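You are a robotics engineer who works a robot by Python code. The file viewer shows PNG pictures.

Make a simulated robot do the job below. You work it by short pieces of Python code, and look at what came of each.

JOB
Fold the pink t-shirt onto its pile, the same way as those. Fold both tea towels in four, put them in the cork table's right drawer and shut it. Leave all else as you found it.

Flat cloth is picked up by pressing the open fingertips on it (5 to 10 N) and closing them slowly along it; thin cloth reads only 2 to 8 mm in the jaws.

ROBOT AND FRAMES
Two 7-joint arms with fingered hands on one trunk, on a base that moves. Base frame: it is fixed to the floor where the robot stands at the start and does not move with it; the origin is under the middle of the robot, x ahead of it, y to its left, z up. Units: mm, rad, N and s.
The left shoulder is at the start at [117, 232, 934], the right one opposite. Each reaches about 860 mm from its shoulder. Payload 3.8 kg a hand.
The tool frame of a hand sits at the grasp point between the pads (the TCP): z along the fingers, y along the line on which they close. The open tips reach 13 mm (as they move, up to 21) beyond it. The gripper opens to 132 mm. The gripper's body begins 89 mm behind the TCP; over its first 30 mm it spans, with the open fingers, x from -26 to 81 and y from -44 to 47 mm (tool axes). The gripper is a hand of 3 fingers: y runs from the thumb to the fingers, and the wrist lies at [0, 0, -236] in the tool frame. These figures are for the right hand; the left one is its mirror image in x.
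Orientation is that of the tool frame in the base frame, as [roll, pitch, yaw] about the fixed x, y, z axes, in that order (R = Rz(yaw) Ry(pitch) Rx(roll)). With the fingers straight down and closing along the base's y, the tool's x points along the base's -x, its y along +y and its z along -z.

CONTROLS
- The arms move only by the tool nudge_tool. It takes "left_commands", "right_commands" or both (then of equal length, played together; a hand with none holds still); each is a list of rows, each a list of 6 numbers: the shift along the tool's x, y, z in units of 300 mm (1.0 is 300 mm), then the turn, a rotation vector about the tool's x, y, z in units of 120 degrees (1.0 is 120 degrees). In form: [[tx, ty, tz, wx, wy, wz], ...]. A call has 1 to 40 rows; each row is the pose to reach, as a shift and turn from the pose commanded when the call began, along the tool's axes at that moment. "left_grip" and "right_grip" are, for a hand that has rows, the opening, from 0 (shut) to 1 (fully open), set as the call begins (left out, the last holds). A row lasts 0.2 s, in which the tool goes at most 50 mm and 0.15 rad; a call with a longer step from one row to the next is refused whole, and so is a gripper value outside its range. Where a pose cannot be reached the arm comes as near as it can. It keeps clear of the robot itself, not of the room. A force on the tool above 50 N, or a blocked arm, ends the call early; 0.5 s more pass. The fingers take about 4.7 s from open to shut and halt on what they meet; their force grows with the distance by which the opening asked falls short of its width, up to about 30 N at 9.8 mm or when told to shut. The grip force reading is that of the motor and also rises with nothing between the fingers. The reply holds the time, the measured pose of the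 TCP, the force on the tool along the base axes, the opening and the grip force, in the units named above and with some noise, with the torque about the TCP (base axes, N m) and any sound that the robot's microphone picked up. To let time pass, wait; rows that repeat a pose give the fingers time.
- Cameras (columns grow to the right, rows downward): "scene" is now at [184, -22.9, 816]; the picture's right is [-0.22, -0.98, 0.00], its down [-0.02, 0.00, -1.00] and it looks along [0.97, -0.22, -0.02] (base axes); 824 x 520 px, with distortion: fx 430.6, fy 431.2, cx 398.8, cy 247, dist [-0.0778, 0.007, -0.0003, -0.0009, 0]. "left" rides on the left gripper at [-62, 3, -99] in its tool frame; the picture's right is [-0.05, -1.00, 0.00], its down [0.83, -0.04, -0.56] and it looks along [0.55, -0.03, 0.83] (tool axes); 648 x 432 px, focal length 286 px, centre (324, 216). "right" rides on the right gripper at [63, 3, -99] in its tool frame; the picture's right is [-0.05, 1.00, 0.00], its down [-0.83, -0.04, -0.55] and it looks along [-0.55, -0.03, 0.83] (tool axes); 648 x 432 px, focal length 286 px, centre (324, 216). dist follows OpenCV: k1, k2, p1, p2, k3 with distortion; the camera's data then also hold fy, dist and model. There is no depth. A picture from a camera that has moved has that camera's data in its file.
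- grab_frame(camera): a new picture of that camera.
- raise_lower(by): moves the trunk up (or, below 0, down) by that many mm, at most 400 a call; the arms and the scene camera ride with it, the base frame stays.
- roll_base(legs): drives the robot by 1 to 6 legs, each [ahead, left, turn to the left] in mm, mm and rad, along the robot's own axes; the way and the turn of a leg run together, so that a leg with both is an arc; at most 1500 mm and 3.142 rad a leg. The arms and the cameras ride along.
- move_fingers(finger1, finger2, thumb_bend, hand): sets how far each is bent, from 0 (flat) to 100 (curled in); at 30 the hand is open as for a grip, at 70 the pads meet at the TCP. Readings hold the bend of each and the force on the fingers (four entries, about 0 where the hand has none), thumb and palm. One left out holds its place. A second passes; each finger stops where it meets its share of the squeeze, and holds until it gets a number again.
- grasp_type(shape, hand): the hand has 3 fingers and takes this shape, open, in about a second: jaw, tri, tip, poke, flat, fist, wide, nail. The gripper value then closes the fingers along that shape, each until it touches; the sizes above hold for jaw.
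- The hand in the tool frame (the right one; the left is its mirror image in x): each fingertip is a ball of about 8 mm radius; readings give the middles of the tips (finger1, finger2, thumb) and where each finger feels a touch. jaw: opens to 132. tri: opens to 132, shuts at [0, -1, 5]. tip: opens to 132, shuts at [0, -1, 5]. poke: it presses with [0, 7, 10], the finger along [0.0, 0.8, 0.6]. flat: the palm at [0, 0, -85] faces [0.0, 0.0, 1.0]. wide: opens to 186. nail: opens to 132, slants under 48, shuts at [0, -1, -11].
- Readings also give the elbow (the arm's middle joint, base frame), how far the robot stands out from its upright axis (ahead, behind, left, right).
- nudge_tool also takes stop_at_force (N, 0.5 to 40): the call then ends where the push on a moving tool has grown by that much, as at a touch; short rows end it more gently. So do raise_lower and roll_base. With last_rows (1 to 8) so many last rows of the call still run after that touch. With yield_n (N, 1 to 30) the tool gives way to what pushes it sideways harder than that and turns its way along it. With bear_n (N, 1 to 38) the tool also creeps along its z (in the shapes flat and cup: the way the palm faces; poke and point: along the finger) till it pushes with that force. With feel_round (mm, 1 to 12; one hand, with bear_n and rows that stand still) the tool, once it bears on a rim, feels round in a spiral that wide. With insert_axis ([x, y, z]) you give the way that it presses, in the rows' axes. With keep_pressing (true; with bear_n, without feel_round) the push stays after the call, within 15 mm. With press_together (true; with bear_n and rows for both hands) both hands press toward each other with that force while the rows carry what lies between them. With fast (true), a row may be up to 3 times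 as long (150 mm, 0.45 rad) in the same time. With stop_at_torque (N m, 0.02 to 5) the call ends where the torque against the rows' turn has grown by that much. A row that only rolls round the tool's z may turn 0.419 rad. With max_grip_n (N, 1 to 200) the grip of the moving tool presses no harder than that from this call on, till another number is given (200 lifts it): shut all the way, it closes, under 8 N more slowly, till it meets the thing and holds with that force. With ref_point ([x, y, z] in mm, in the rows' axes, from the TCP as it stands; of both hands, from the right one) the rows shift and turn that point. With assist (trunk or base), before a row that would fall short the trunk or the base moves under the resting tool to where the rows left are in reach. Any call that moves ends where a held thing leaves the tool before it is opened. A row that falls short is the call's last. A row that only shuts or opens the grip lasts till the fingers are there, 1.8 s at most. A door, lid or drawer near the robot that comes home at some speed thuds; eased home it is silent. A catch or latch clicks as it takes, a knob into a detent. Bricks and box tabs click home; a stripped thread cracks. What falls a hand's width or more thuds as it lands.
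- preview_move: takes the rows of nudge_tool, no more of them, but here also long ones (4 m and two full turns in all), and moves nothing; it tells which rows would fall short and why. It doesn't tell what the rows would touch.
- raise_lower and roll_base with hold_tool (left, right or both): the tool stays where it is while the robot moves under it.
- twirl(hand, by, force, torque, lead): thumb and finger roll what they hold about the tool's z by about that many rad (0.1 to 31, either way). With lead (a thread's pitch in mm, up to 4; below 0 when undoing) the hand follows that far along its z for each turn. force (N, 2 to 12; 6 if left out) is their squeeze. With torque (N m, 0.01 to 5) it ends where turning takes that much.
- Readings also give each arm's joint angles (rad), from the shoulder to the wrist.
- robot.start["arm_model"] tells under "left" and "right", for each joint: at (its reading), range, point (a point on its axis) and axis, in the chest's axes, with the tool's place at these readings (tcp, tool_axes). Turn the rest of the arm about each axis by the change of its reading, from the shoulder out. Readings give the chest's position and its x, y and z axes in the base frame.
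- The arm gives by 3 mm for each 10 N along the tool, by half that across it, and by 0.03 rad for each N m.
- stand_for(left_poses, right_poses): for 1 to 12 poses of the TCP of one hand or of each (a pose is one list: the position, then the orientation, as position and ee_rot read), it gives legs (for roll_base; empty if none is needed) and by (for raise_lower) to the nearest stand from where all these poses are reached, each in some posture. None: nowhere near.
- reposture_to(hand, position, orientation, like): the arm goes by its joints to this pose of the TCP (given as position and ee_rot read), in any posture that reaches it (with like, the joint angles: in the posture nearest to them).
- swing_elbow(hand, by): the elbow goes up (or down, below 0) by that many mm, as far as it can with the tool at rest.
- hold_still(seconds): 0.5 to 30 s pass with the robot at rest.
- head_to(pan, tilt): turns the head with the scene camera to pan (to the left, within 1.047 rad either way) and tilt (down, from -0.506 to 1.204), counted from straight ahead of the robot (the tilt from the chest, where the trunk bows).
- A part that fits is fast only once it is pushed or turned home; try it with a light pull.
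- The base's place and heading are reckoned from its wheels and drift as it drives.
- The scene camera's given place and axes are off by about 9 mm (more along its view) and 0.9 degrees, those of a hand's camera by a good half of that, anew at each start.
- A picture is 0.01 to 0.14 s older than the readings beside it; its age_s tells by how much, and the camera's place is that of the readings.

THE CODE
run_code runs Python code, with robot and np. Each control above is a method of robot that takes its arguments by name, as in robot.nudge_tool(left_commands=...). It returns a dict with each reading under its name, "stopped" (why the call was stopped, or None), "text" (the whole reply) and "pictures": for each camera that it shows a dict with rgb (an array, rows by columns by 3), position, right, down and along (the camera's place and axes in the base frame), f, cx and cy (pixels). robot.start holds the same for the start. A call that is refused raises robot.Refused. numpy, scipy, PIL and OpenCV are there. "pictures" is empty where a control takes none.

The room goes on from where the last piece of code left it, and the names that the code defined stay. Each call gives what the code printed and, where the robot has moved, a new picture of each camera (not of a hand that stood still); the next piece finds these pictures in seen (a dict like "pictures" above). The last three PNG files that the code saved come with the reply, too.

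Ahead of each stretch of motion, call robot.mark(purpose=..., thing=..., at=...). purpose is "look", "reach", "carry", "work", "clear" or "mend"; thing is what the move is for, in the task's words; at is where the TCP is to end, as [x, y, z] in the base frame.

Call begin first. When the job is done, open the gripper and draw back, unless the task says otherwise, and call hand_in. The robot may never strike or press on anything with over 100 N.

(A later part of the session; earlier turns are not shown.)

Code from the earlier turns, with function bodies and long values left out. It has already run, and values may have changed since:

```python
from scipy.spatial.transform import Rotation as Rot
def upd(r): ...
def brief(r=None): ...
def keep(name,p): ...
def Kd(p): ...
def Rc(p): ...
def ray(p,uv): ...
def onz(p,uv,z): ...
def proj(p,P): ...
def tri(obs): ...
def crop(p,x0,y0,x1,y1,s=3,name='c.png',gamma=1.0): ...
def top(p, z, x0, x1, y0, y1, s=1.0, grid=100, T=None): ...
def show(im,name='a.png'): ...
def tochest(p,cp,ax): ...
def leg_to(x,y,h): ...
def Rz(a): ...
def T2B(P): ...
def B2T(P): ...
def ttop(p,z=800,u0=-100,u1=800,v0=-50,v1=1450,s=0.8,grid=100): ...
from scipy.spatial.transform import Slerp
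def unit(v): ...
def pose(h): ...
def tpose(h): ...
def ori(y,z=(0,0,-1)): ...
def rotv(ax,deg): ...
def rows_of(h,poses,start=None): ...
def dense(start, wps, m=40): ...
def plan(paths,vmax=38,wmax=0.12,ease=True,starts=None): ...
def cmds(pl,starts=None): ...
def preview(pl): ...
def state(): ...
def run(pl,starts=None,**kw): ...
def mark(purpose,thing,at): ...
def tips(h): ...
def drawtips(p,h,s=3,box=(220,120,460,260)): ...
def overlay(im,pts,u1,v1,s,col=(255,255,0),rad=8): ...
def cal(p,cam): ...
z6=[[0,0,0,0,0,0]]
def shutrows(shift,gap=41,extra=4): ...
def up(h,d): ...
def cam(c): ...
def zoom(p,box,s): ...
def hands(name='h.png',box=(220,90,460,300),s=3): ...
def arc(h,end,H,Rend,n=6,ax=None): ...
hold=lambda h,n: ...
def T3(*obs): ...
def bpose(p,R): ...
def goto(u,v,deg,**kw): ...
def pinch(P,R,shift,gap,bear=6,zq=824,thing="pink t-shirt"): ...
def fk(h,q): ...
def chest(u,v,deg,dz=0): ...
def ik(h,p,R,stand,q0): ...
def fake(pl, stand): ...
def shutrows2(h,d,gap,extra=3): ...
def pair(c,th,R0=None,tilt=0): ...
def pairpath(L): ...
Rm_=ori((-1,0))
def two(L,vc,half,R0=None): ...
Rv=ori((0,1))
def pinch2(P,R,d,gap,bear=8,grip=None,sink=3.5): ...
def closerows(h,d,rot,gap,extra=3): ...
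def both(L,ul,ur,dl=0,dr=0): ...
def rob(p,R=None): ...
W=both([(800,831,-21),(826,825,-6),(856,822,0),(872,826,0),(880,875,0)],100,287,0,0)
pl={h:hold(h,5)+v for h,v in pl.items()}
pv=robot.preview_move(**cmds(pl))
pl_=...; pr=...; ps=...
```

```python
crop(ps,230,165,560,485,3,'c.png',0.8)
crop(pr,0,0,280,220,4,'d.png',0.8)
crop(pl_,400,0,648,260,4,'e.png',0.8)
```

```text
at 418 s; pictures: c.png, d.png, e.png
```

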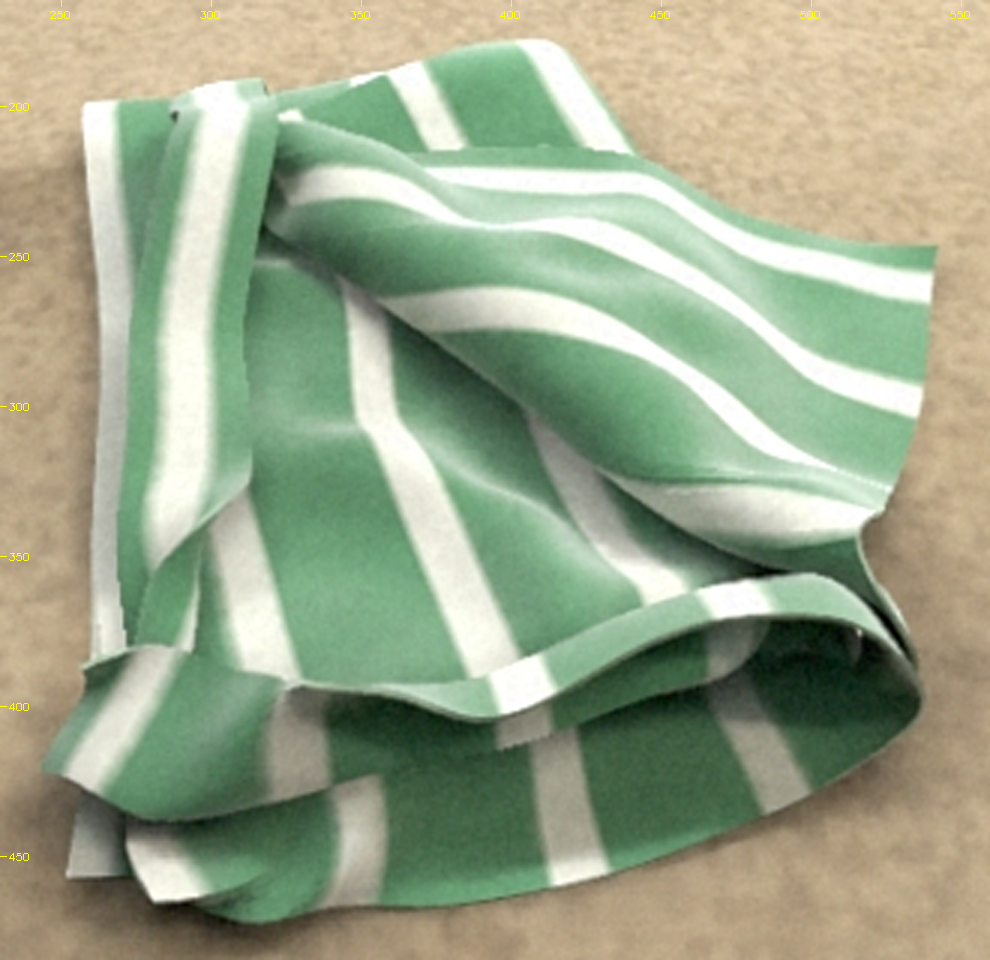

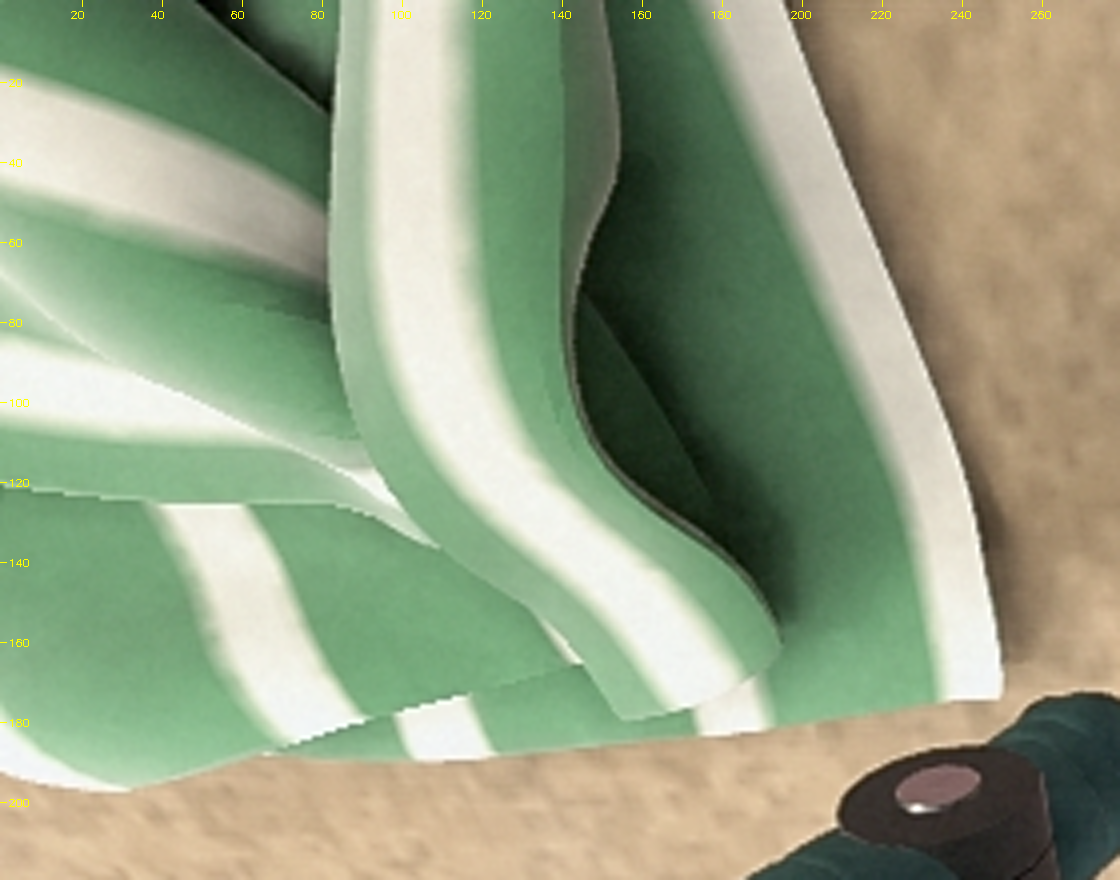

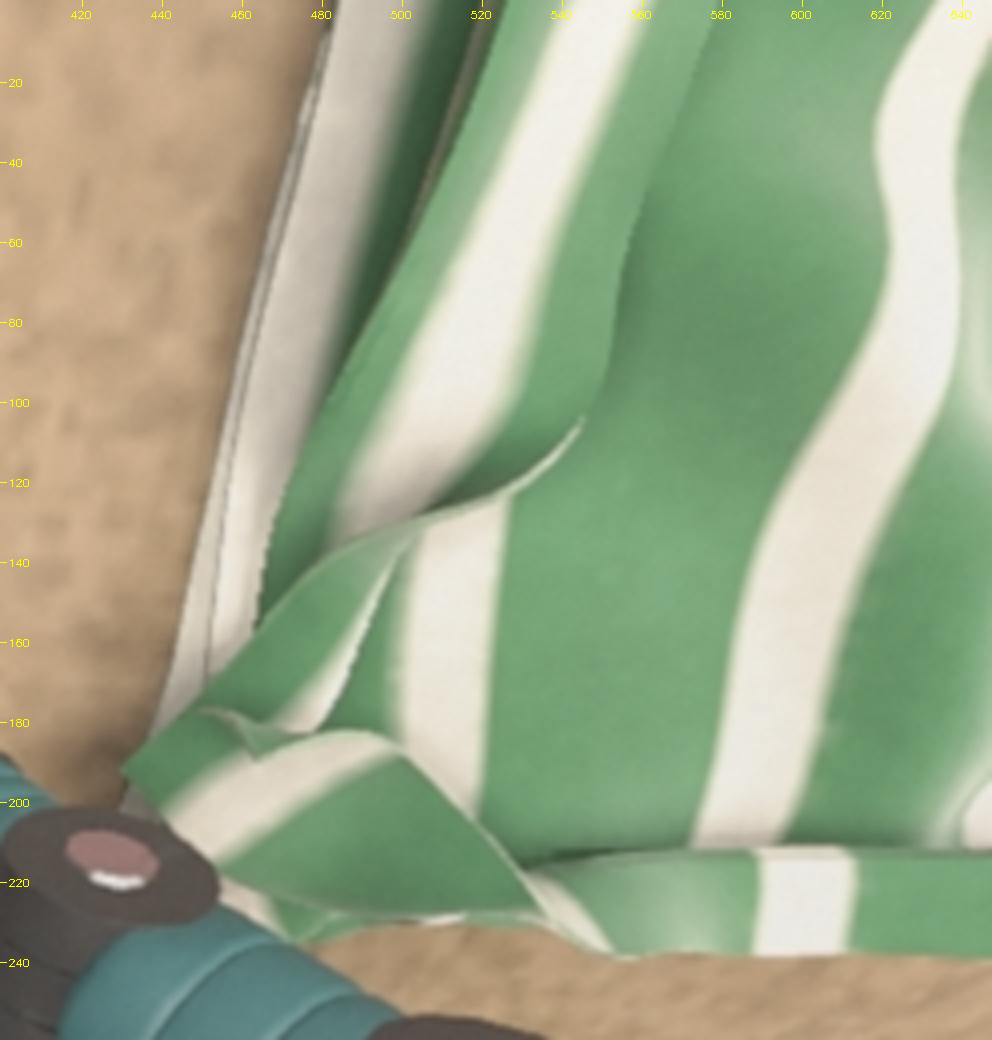

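```python
print(proj(ps,tips('left')),proj(ps,tips('right')))
d=np.array([-4.,-3.])
for n,a,b in [('cuff corner',(259,388),(464,189)),('cuff fold left',(245,419),(430,192)),('s2 top',(328,392),(535,218)),('s3 cuff',(403,385),(598,212)),('tab kink',(313,325),(547,100)),('s1 top',(281,380),(488,182))]:
    print(n,T3((ps,np.array(a)-d),(pl_,b)))
for n,a,b in [('far-left',(258,199),(250,174)),('tab corner',(317,191),(155,179)),('s4',(366,185),(80,183)),('s5',(409,178),(20,194))]:
    print(n,T3((ps,np.array(a)-d),(pr,b)))
for z in (804,812,820): print(z,B2T(onz(ps,np.array([542,246.5])-d,z)).round(),B2T(onz(ps,np.array([536,303])-d,z)).round())
```

```text
[[ 70.70924107 324.44663828]
 [ 51.12348353 363.07682579]
 [149.28015617 333.02751254]] [[156.71906546 173.59297134]
 [164.34135457 160.20506042]
 [216.43453142 159.95541425]]
cuff corner (array([ 86.9, 803.4, 829. ]), [2.8, 2.8])
cuff fold left (array([ 76.6, 814.5, 814. ]), [1.8, 1.8])
s2 top (array([ 74.8, 763.6, 837.9]), [4.1, 4.1])
s3 cuff (array([ 77.2, 723. , 831.5]), [4.0, 4.0])
tab kink (array([134.9, 774. , 821.6]), [2.8, 2.8])
s1 top (array([ 91.4, 791.3, 828.2]), [3.2, 3.2])
far-left (array([306.8, 830. , 808.7]), [1.0, 1.0])
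tab corner (array([304.7, 772. , 813.3]), [0.7, 0.7])
s4 (array([304.9, 724.4, 814.7]), [1.4, 1.4])
s5 (array([311.2, 680.5, 814.2]), [1.9, 1.9])
804 [204. 582. 804.] [143. 613. 804.]
812 [195. 587. 812.] [136. 618. 812.]
820 [186. 593. 820.] [129. 622. 820.]
at 418 s; pictures: none, as the robot has not moved
```

```python
mark('mend','green tea towel',(28,757,823))
r=goto(-300,645,20); state()
Rf=Rz(np.radians(35))@Rv
def Ry_(t): return rotv((0,1,0),t)@Rv
W={'left':[(np.array([105,770,872.]),Rv),(np.array([126,757,850.]),Rv),(np.array([120,755,829.]),Rv),(np.array([70,755,826.]),Ry_(4)),(np.array([28,757,824.]),Ry_(8)),(np.array([15,800,868.]),Ry_(6)),(np.array([20,1010,930.]),Rv)],
 'right':[(np.array([300,765,885.]),Rv),(np.array([325,740,890.]),Rv),(np.array([322,705,890.]),Rv),(np.array([295,660,890.]),Rz(.1)@Rv),(np.array([265,625,888.]),Rz(.25)@Rv),(np.array([235,605,882.]),Rz(.42)@Rv),(np.array([180,622,868.]),Rf)]}
pl=plan(W,vmax=24,wmax=0.08); print(len(pl['left']))
pv=preview(pl)
```

```text
leg [-76.15 -59.14  -0.  ]
t=420.1 stopped=None 
 left: [ 49.1 798.8 874. ] y=[-0.  1. -0.] z=[ 0. -0. -1.] F=[-0.9 -0.   0.3] gap=28.3 gf=0.0 ff=[0.1, 0.0, 0.0, 0.1, 0.0, 0.1] q=[1.571, 0.639, -1.497, 1.843, -1.662, 1.332, -0.384] elb=[ -88. 1056. 1183.]
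 right: [236.3 798.5 870.4] y=[0. 1. 0.] z=[ 0.  0. -1.] F=[-0.1  0.1 -0.2] gap=30.6 gf=0.2 ff=[0.0, 0.0, 0.1, 0.1, 0.0, 0.0] q=[1.607, 0.433, -1.508, 1.0, 1.662, -1.333, -0.34] elb=[ 111.  534. 1174.]
 base [-300.  644.] 19.9 chest [-316.  640. 1183.]
26
every row is in reach
left fingertips at the last pose, as now bent (base frame): [[1228.0, 516.0, 926.0], [1206.0, 525.0, 926.0], [1200.0, 477.0, 927.0]]
right fingertips at the last pose, as now bent (base frame): [[1201.0, 98.0, 863.0], [1224.0, 105.0, 863.0], [1223.0, 56.0, 864.0]]
at 420 s; pictures: scene, right, left
```

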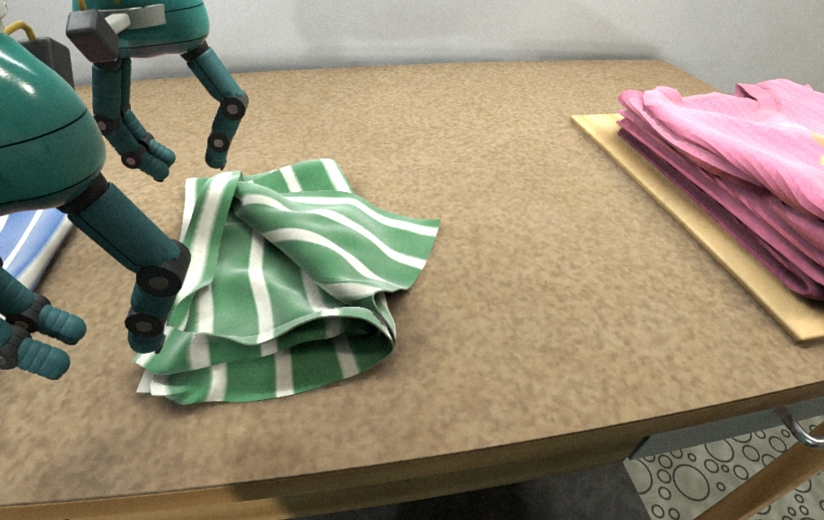

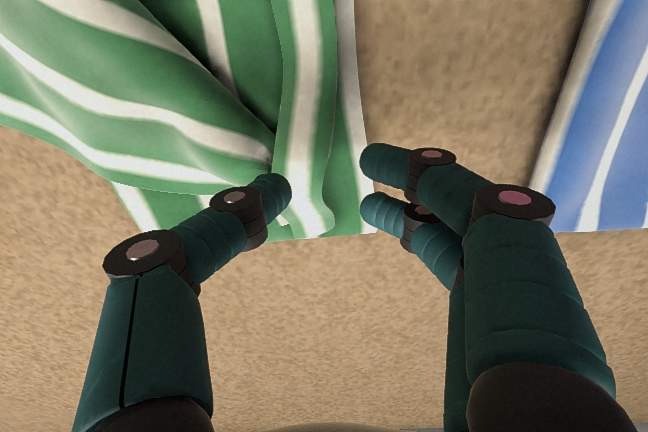

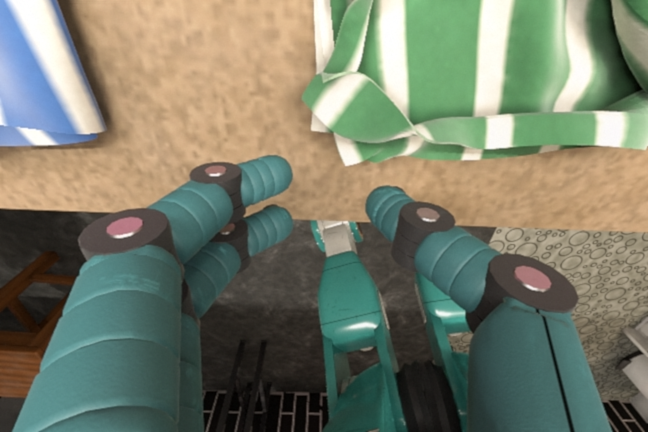

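```python
pl0=cam('left'); a=ttop(pl0,826,20,140,640,860,3,20)
r=run(pl,left_grip=0.5,right_grip=0.27); state()
ps,pr=cam('scene'),cam('right')
b=ttop(pr,808,100,260,540,700,3,20); overlay(b,[B2T(t) for t in tips('right')],260,700,3); show(b,'t.png'); show(a,'a.png')
crop(ps,100,140,480,430,3,'c.png',0.8)
```

```text
left joints allow a turn about the tool's z of: [2.094, -3.84]
right joints allow a turn about the tool's z of: [3.665, -2.269]
stops so far: 2
t=425.7 stopped=None 
 left: [  19.6 1008.8  930.1] y=[0.01 1.   0.  ] z=[ 0.  0. -1.] F=[-0.9  0.1  0.4] gap=66.0 gf=0.0 ff=[0.0, 0.0, 0.0, 0.0, 0.0, 0.0] q=[1.517, 1.215, -1.433, 1.937, -1.524, 1.349, -0.888] elb=[-224. 1170. 1230.]
 right: [179.8 621.2 868. ] y=[-0.57  0.82  0.  ] z=[-0.  0. -1.] F=[-0.3  0.1 -0.2] gap=36.3 gf=0.0 ff=[0.0, 0.1, 0.0, 0.0, 0.1, 0.0] q=[1.477, 1.025, -1.511, 1.81, 1.529, -1.255, -0.731] elb=[ 116.  343. 1197.]
 base [-300.  644.] 19.9 chest [-317.  640. 1183.]
at 426 s; pictures: scene, right, left, t.png, a.png, c.png
```

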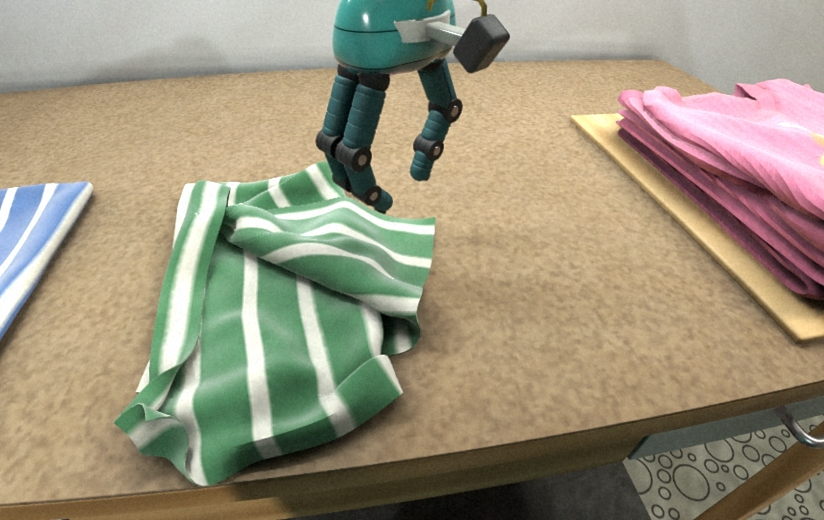

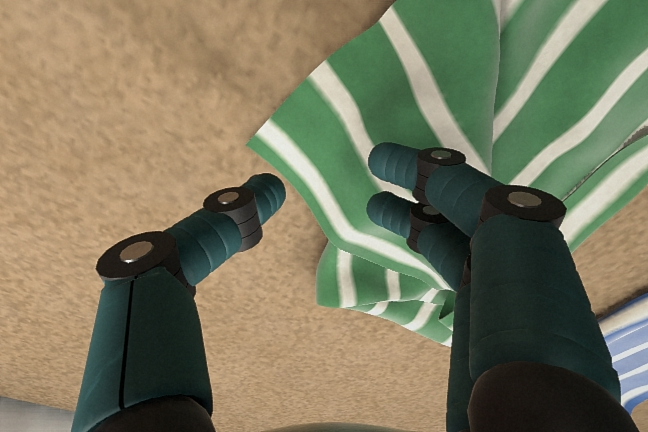

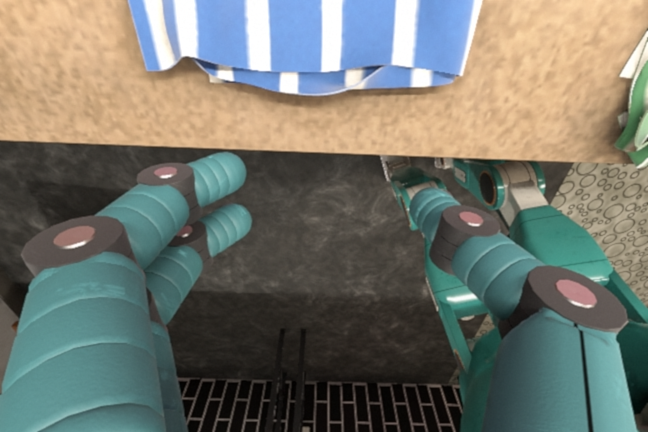

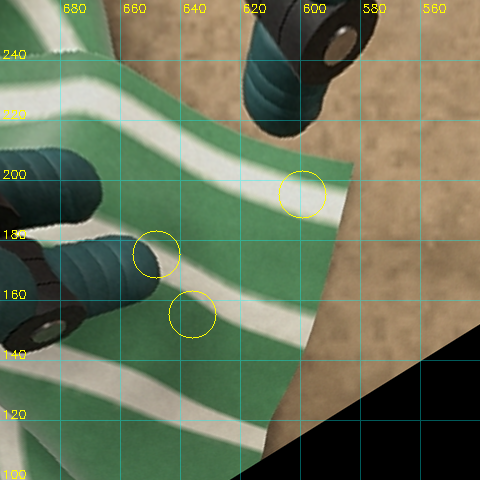

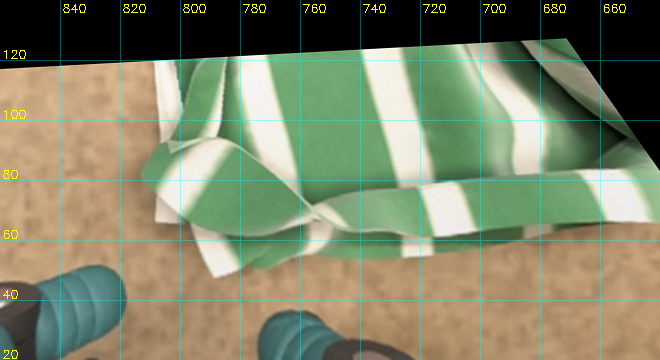

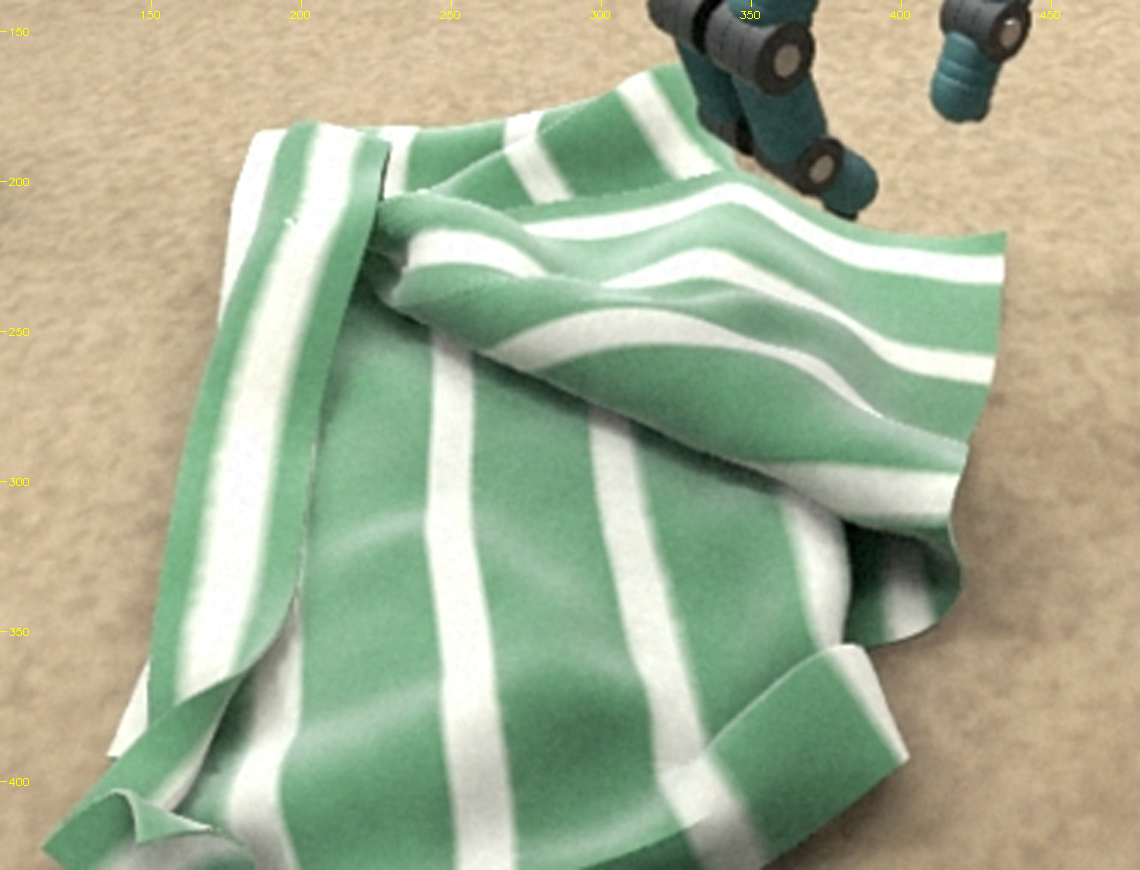

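```python
mark('mend','green tea towel',(183,613,815))
ax=Rz(np.radians(35))@np.array([1,0,0.]); yd=Rz(np.radians(35))@np.array([0,1,0.])
Rp=rotv(ax,3)@Rf
run(plan({'right':[(np.array([182,614,822.]),Rp)]},vmax=16),right_grip=0.23)
upd(robot.nudge_tool(right_commands=z6*7,bear_n=9)); state()
r=upd(robot.nudge_tool(right_commands=closerows('right',-4*yd+[0,0,-4],(0,0,0),31),right_grip=0,bear_n=9)); state()
run(plan({'right':[(np.array([178,622,852.]),Rf)]},vmax=16)); state()
```

```text
right joints allow a turn about the tool's z of: [3.84, -2.094]
stops so far: 2
t=428.9 stopped=None 
 left: [  19.  1009.6  929.7] y=[0. 1. 0.] z=[ 0.  0. -1.] F=[-0.6  0.2  0.4] gap=66.0 gf=0.1 ff=[0.0, 0.1, 0.0, 0.0, 0.1, 0.0] q=[1.517, 1.215, -1.433, 1.936, -1.524, 1.349, -0.89] elb=[-224. 1170. 1230.]
 right: [181.8 614.3 814.7] y=[-0.57  0.82  0.04] z=[-0.02  0.03 -1.  ] F=[-1.3 -1.7  8.8] gap=30.8 gf=0.2 ff=[0.1, 0.1, 0.0, 0.0, 0.0, 0.0] q=[1.386, 0.995, -1.55, 1.738, 1.487, -1.147, -0.789] elb=[ 114.  342. 1168.]
 base [-300.  644.] 19.9 chest [-317.  640. 1183.]
t=432.5 stopped=None 
 left: [  19.2 1009.8  930.4] y=[0. 1. 0.] z=[ 0.  0. -1.] F=[-0.8  0.2  0.3] gap=66.0 gf=0.0 ff=[0.0, 0.0, 0.1, 0.1, 0.0, 0.1] q=[1.518, 1.215, -1.433, 1.936, -1.524, 1.351, -0.888] elb=[-224. 1170. 1230.]
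 right: [183.2 612.7 810. ] y=[-0.58  0.82  0.05] z=[-0.03  0.04 -1.  ] F=[-1.7  1.2  8.2] gap=2.3 gf=30.2 ff=[0.1, 0.1, 0.0, 0.0, 0.0, 0.0] q=[1.372, 0.998, -1.546, 1.73, 1.485, -1.134, -0.805] elb=[ 114.  339. 1165.]
 base [-300.  644.] 19.9 chest [-317.  640. 1183.]
STOPPED stopped in row 4 (right hand): the held thing left the tool; the commanded pose is now the measured one
right joints allow a turn about the tool's z of: [3.665, -2.094]
stops so far: 2
stopped in row 4 (right hand): the held thing left the tool; the commanded pose is now the measured one
t=433.5 stopped=stopped in row 4 (right hand): the held thing left the tool; the commanded pose is now the measured one 
 left: [  19.6 1009.8  930.8] y=[0. 1. 0.] z=[ 0.  0. -1.] F=[-1.1  0.   0.5] gap=66.0 gf=0.1 ff=[0.1, 0.0, 0.0, 0.0, 0.0, 0.0] q=[1.518, 1.216, -1.433, 1.937, -1.524, 1.351, -0.888] elb=[-224. 1170. 1231.]
 right: [180.9 617.2 833.3] y=[-0.58  0.82  0.02] z=[-0.01  0.02 -1.  ] F=[-0.  -0.2 -0.1] gap=1.2 gf=30.1 ff=[0.0, 0.1, 0.0, 0.0, 0.0, 0.1] q=[1.417, 1.004, -1.534, 1.77, 1.492, -1.192, -0.763] elb=[ 116.  343. 1178.]
 base [-300.  644.] 19.9 chest [-317.  640. 1183.]
at 434 s; pictures: scene, right
```

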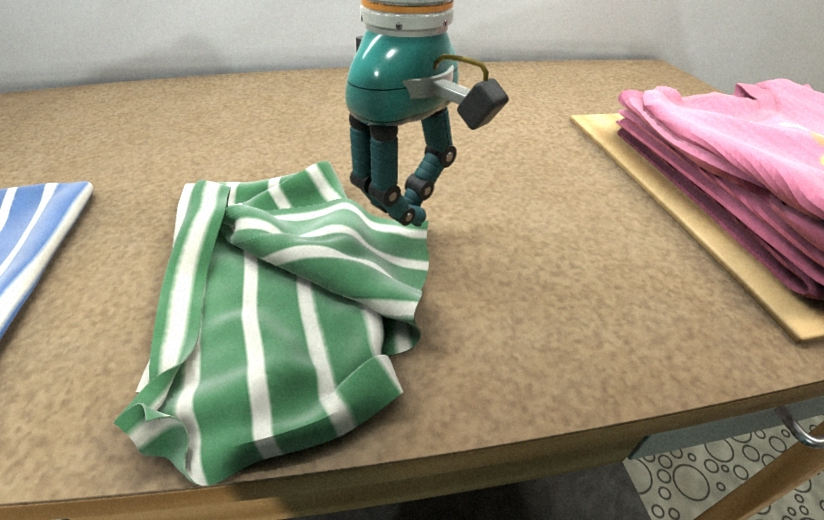

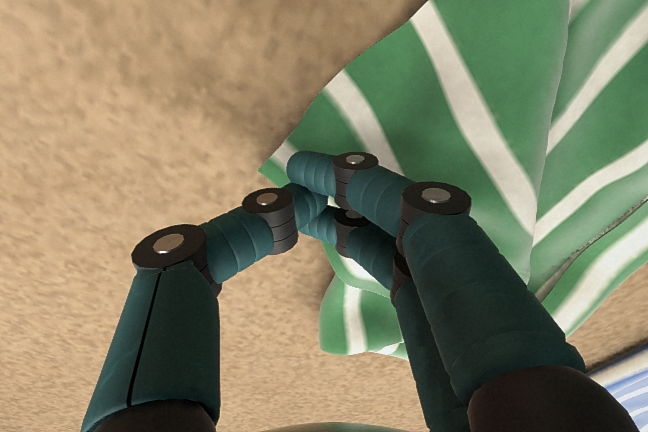

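```python
pr=cam('right'); c=B2T(onz(pr,(259,170),805)); print(c)
P=c+yd*(13+31.5)+ax*0; P[2]=824; print(P)
pl=plan({'right':[(np.r_[P[:2],845],Rp),(P,Rp)]},vmax=10); pl={'right':hold('right',2)+pl['right']}
run(pl,right_grip=0.36)
upd(robot.nudge_tool(right_commands=z6*8,bear_n=8)); state(); print([B2T(t).round(1) for t in tips('right')])
```

```text
[199.62495659 591.00204922 805.        ]
[174.10080517 627.45431519 824.        ]
right joints allow a turn about the tool's z of: [3.665, -2.094]
stops so far: 2
t=438.3 stopped=None 
 left: [  19.1 1009.6  930.4] y=[0. 1. 0.] z=[ 0.  0. -1.] F=[-1.  -0.1  0.4] gap=66.0 gf=0.0 ff=[0.1, 0.1, 0.0, 0.0, 0.0, 0.0] q=[1.518, 1.215, -1.433, 1.936, -1.522, 1.351, -0.89] elb=[-224. 1170. 1230.]
 right: [174.1 628.2 815.4] y=[-0.57  0.82  0.05] z=[-0.03  0.04 -1.  ] F=[-1.1 -1.5  8. ] gap=47.6 gf=0.1 ff=[0.0, 0.0, 0.0, 0.1, 0.0, 0.1] q=[1.381, 0.967, -1.529, 1.745, 1.471, -1.161, -0.747] elb=[ 117.  349. 1163.]
 base [-300.  644.] 19.9 chest [-317.  640. 1183.]
[array([145.5, 648.3, 812.2]), array([164.9, 661.8, 812.5]), array([192.7, 601.2, 810.2])]
at 438 s; pictures: scene, right
```

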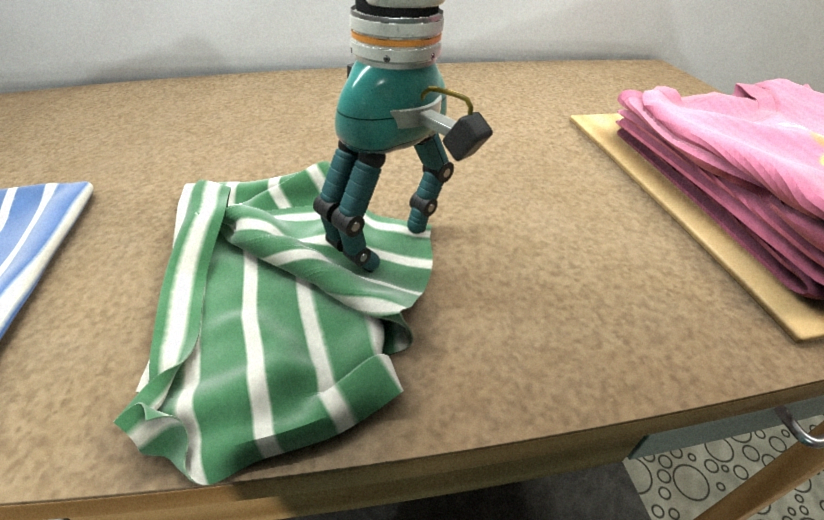

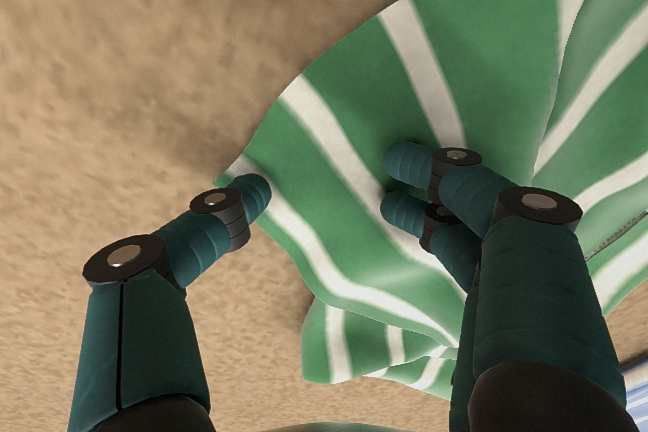

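```python
r=upd(robot.nudge_tool(right_commands=closerows('right',-5*yd+[0,0,-6],ax*2,48),right_grip=0,bear_n=9)); state()
if r['right_finger_gap']>3:
    run(plan({'right':[(np.array([172,630,848.]),Rf)]},vmax=14)); state()
```

```text
t=441.2 stopped=None 
 left: [  19.9 1010.   931.1] y=[0. 1. 0.] z=[ 0.  0. -1.] F=[-1.   0.1  0.1] gap=66.0 gf=0.0 ff=[0.1, 0.0, 0.0, 0.0, 0.0, 0.1] q=[1.52, 1.218, -1.431, 1.937, -1.522, 1.353, -0.888] elb=[-224. 1170. 1231.]
 right: [176.9 624.  811.5] y=[-0.57  0.82  0.08] z=[-0.05  0.07 -1.  ] F=[-0.1 -0.1 -0.3] gap=6.9 gf=29.8 ff=[0.0, 0.0, 0.0, 0.0, 0.1, 0.0] q=[1.356, 0.99, -1.515, 1.737, 1.494, -1.133, -0.798] elb=[ 114.  340. 1160.]
 base [-300.  644.] 19.9 chest [-316.  640. 1183.]
STOPPED stopped in row 4 (right hand): the held thing left the tool; the commanded pose is now the measured one
right joints allow a turn about the tool's z of: [3.665, -2.269]
stops so far: 2
stopped in row 4 (right hand): the held thing left the tool; the commanded pose is now the measured one
t=442.4 stopped=stopped in row 4 (right hand): the held thing left the tool; the commanded pose is now the measured one 
 left: [  19.7 1010.   931. ] y=[0. 1. 0.] z=[ 0.  0. -1.] F=[-1.1  0.1  0.3] gap=66.0 gf=0.2 ff=[0.1, 0.0, 0.0, 0.1, 0.1, 0.2] q=[1.518, 1.216, -1.433, 1.936, -1.522, 1.351, -0.89] elb=[-224. 1170. 1231.]
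 right: [174.  627.5 834.6] y=[-0.57  0.82  0.04] z=[-0.02  0.03 -1.  ] F=[-0.4  0.  -0.3] gap=0.0 gf=0.0 ff=[0.1, 0.0, 0.0, 0.0, 0.0, 0.0] q=[1.407, 0.988, -1.51, 1.773, 1.494, -1.201, -0.742] elb=[ 116.  347. 1173.]
 base [-300.  644.] 19.9 chest [-317.  640. 1183.]
at 442 s; pictures: scene, right
```

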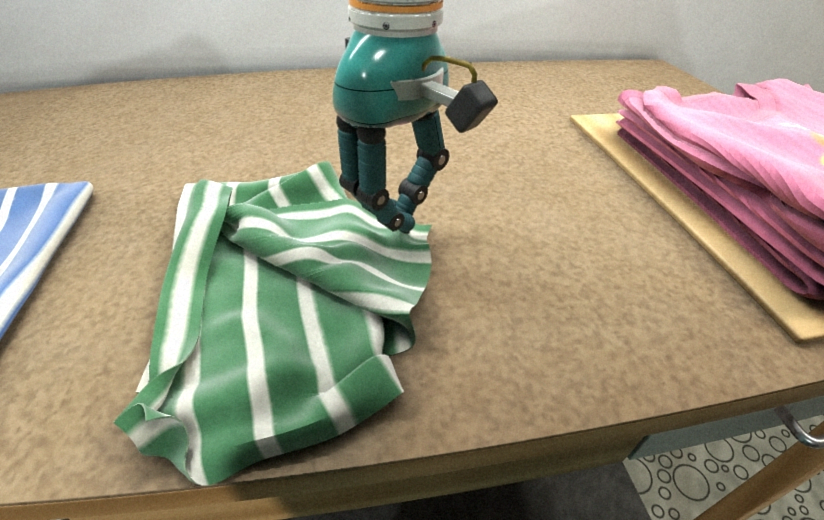

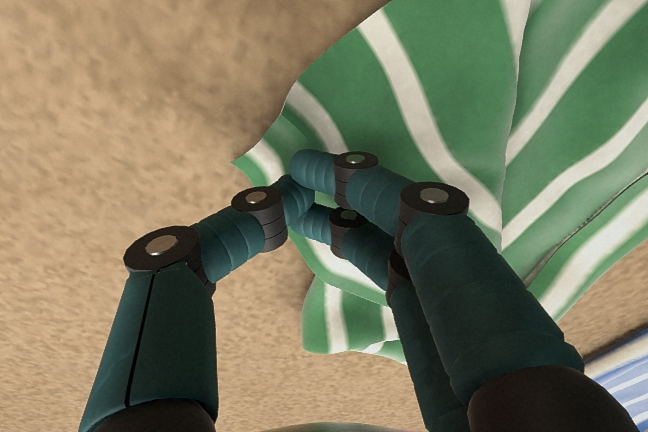

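```python
S=(-250,748,0)
mark('mend','green tea towel',(285,815,890))
hov=fake({'left':[(np.array([280,830,895.]),Rm_)],'right':[(np.array([280,665,895.]),Rm_)]},S)
print({h:v[0][0].round() for h,v in hov.items()})
def midp(h,end,t,d): return (tpose(h)[0]*(1-t)+end[0]*t+np.array(d),Slerp([0,1],Rot.from_matrix([tpose(h)[1],end[1]]))([t]).as_matrix()[0])
pl=plan({'left':[midp('left',hov['left'][0],.25,(0,20,5)),midp('left',hov['left'][0],.6,(0,20,5)),hov['left'][0]],'right':[midp('right',hov['right'][0],.12,(0,0,35)),midp('right',hov['right'][0],.55,(0,-10,25)),hov['right'][0]]})
pv=robot.preview_move(**cmds(pl)); print(pv['text'][:300])
if 'every row' in pv['text']:
    r=run(pl,left_grip=0.33,right_grip=0.33)
    if not r['stopped']:
        r=goto(*S); upd(robot.head_to(pan=0,tilt=0.62)); state()
        ps,pl_,pr=cam('scene'),cam('left'),cam('right')
        show(np.hstack([ttop(p,812,150,360,600,880,1.8,20) for p in (pl_,pr)]),'t.png')
```

```text
{'left': array([171., 901., 895.]), 'right': array([227., 746., 895.])}
every row is in reach
left fingertips at the last pose, as now bent (base frame): [[1269.0, 356.0, 891.0], [1268.0, 332.0, 891.0], [1352.0, 342.0, 892.0]]
right fingertips at the last pose, as now bent (base frame): [[1309.0, 166.0, 891.0], [1312.0, 190.0, 892.0], [1321.0, 178.0, 891.0]]
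left joints allow a turn about the tool's z of: [3.84, -2.094]
right joints allow a turn about the tool's z of: [5.236, -0.698]
stops so far: 2
leg [67.57 94.6  -0.35]
t=450.1 stopped=None 
 left: [280.6 824.8 895.4] y=[-1.    0.01 -0.  ] z=[ 0. -0. -1.] F=[-0.8  0.   0.5] gap=43.0 gf=0.1 ff=[0.0, 0.1, 0.0, 0.0, 0.1, 0.1] q=[1.6, 0.621, -1.468, 1.281, -1.511, 1.367, 0.974] elb=[  95. 1051. 1190.]
 right: [278.5 660.6 894.9] y=[-1.    0.01 -0.  ] z=[ 0.   -0.01 -1.  ] F=[-0.4  0.3 -0.2] gap=43.0 gf=0.1 ff=[0.1, 0.1, 0.0, 0.1, 0.0, 0.0] q=[1.574, 0.639, -1.433, 1.3, 1.597, -1.389, -2.157] elb=[  88.  436. 1185.]
 base [-251.  749.] -0.4 chest [-267.  751. 1182.]
at 450 s; pictures: scene, right, left, t.png
```

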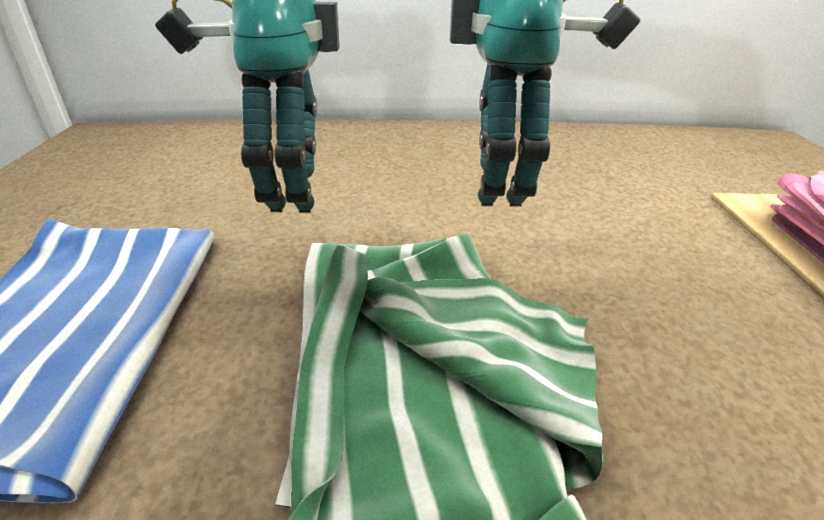

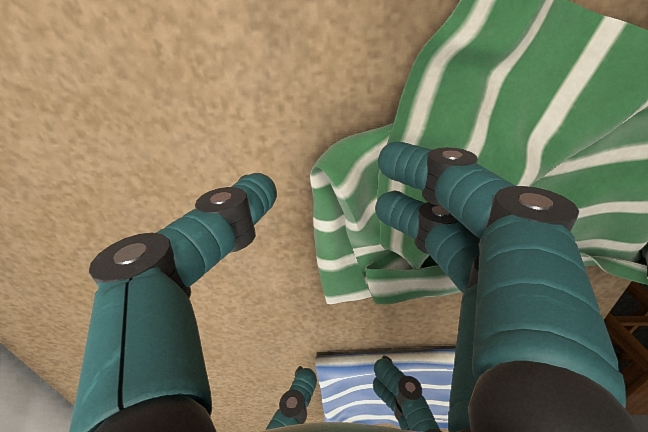

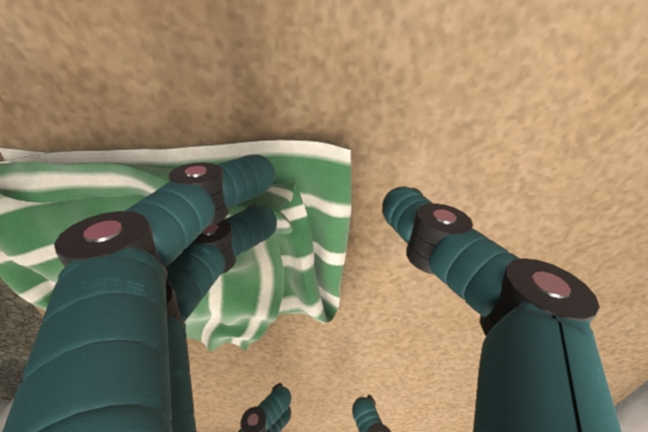

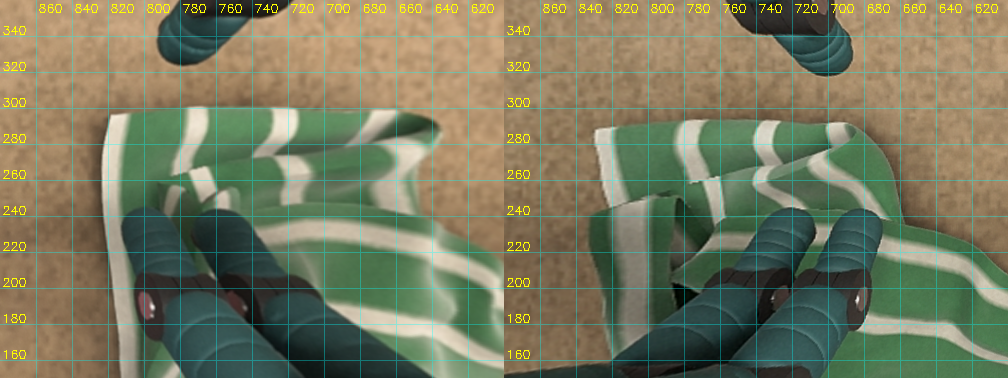

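```python
crop(ps,285,220,505,350,5,'c.png',0.7)
crop(pr,300,110,490,320,5,'d.png',0.7)
crop(pl_,170,125,370,335,5,'e.png',0.7)
```

```text
at 450 s; pictures: c.png, d.png, e.png
```

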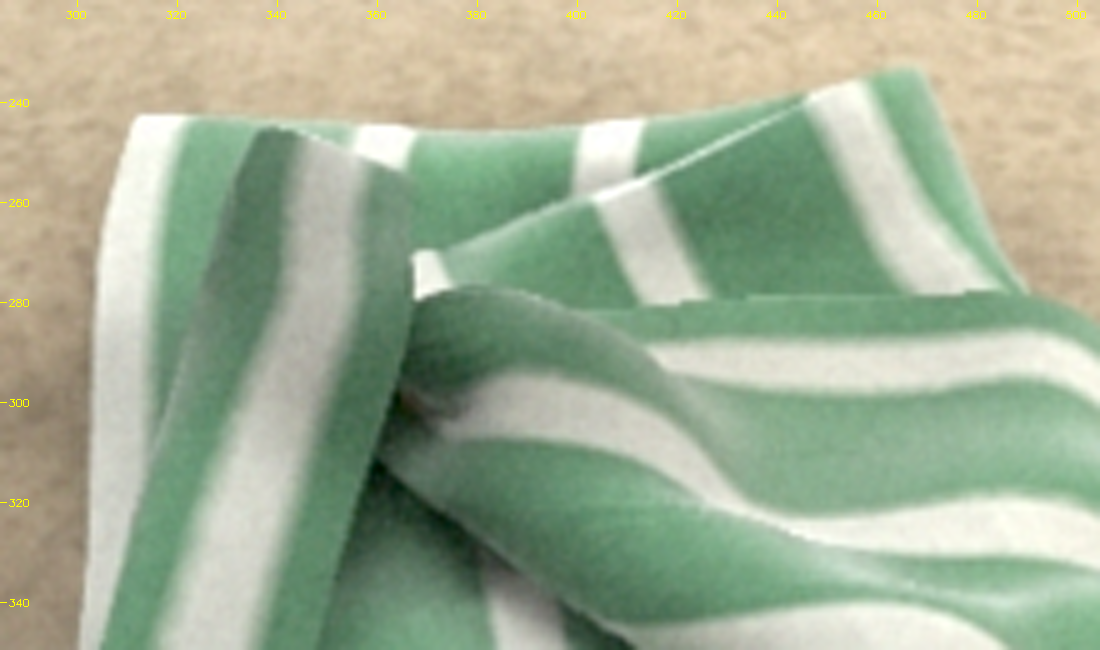

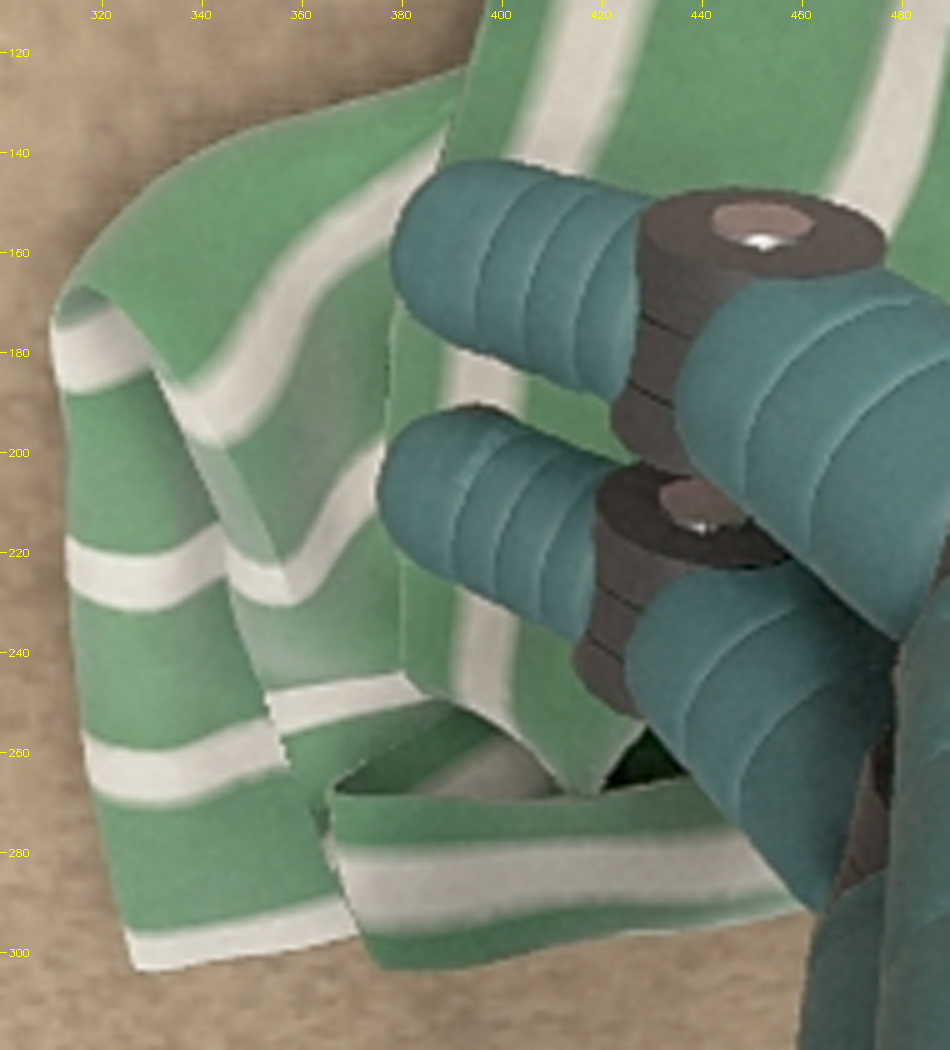

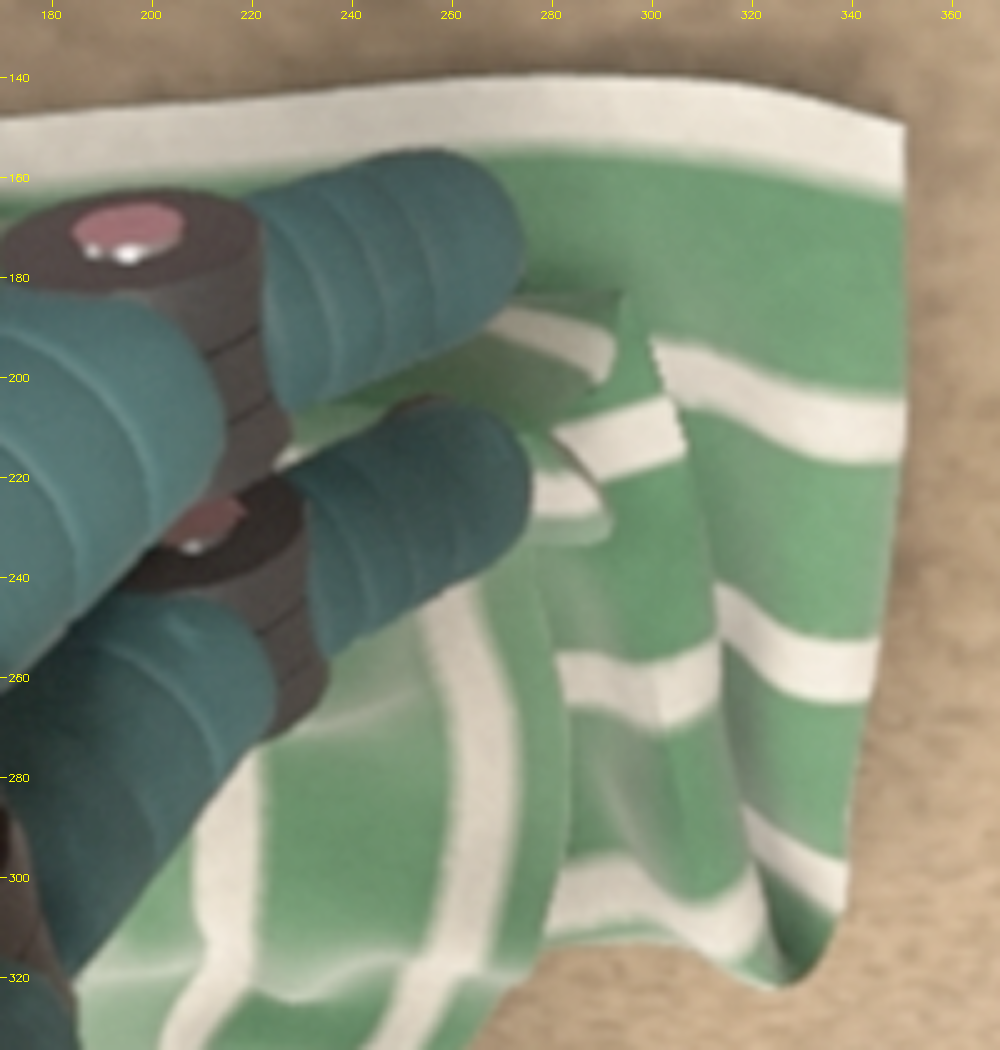

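```python
for n,s,l,r_ in [('FL',(311.5,242),(351,149.5),(326,303)),('#8 bot',(361,244),(351,210),(317,263)),('#7 bot',(407,243.5),(345,258),(313,223)),('#5 top',(451,237),(322,305),(335,190)),('#4 top',(410,256.5),(314,259),(346,221)),('#3 top',(369,269.5),(305,208),(354,252)),('tab corner',(367,255),(288,203),(366,268)),('tab #1',(351,250),(292,196),(368,286)),('crease',(468,233),(328,322),(313,167))]:
    print(n,'LR',T3((pl_,l),(pr,r_)),'SL',T3((ps,s),(pl_,l)),'SR',T3((ps,s),(pr,r_)))
print(proj(ps,tips('left')),proj(ps,tips('right')))
print(proj(pl_,tips('right')),proj(pr,tips('left')))
```

```text
FL LR (array([292.2, 821.2, 818.6]), [3.9, 3.9]) SL (array([294. , 825.3, 818.3]), [4.4, 4.4]) SR (array([289.5, 827.2, 816.1]), [2.3, 2.3])
#8 bot LR (array([297. , 773.4, 814.8]), [3.8, 3.8]) SL (array([298.2, 778.3, 814.2]), [5.3, 5.3]) SR (array([294.8, 780.7, 809.8]), [2.5, 2.5])
#7 bot LR (array([296.3, 728.6, 818. ]), [3.5, 3.5]) SL (array([297. , 734.1, 816.4]), [5.9, 5.9]) SR (array([294.5, 736.1, 810.6]), [2.4, 2.4])
#5 top LR (array([278.6, 691. , 835.8]), [3.8, 3.8]) SL (array([280.4, 695.9, 834.2]), [4.7, 4.7]) SR (array([275.9, 696.6, 830.6]), [2.8, 2.8])
#4 top LR (array([271. , 727.1, 819.2]), [3.4, 3.4]) SL (array([272.3, 732.6, 818.2]), [5.0, 5.0]) SR (array([268.4, 733.7, 814.3]), [2.8, 2.8])
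#3 top LR (array([263.5, 768.6, 807.4]), [2.8, 2.8]) SL (array([265.2, 771.2, 806.6]), [2.7, 2.7]) SR (array([261.2, 772. , 806. ]), [1.7, 1.7])
tab corner LR (array([252.9, 778.7, 817.3]), [1.6, 1.6]) SL (array([256.9, 777.7, 823.7]), [4.6, 4.6]) SR (array([253.5, 772. , 827.5]), [2.4, 2.4])
tab #1 LR (array([254.6, 790. , 827.2]), [4.0, 4.0]) SL (array([259.6, 789.5, 829.2]), [2.0, 2.0]) SR (array([252.2, 785.6, 834.1]), [2.0, 2.0])
crease LR (array([287.8, 672.8, 838.9]), [0.5, 0.5]) SL (array([285.6, 679.2, 836.6]), [6.2, 6.2]) SR (array([288.9, 679.8, 826.9]), [1.7, 1.7])
[[281.82590479 193.95979741]
 [311.72702855 193.99702397]
 [310.07912084 160.11380425]] [[523.53256053 195.21504857]
 [493.04571418 194.96961119]
 [494.73496614 161.10934119]]
[[275.62496915 397.88340718]
 [276.35255905 381.14576757]
 [356.27793711 394.33570073]] [[376.59814345 391.94263277]
 [378.51950749 375.98012912]
 [295.53493745 387.55596238]]
at 450 s; pictures: none, as the robot has not moved
```

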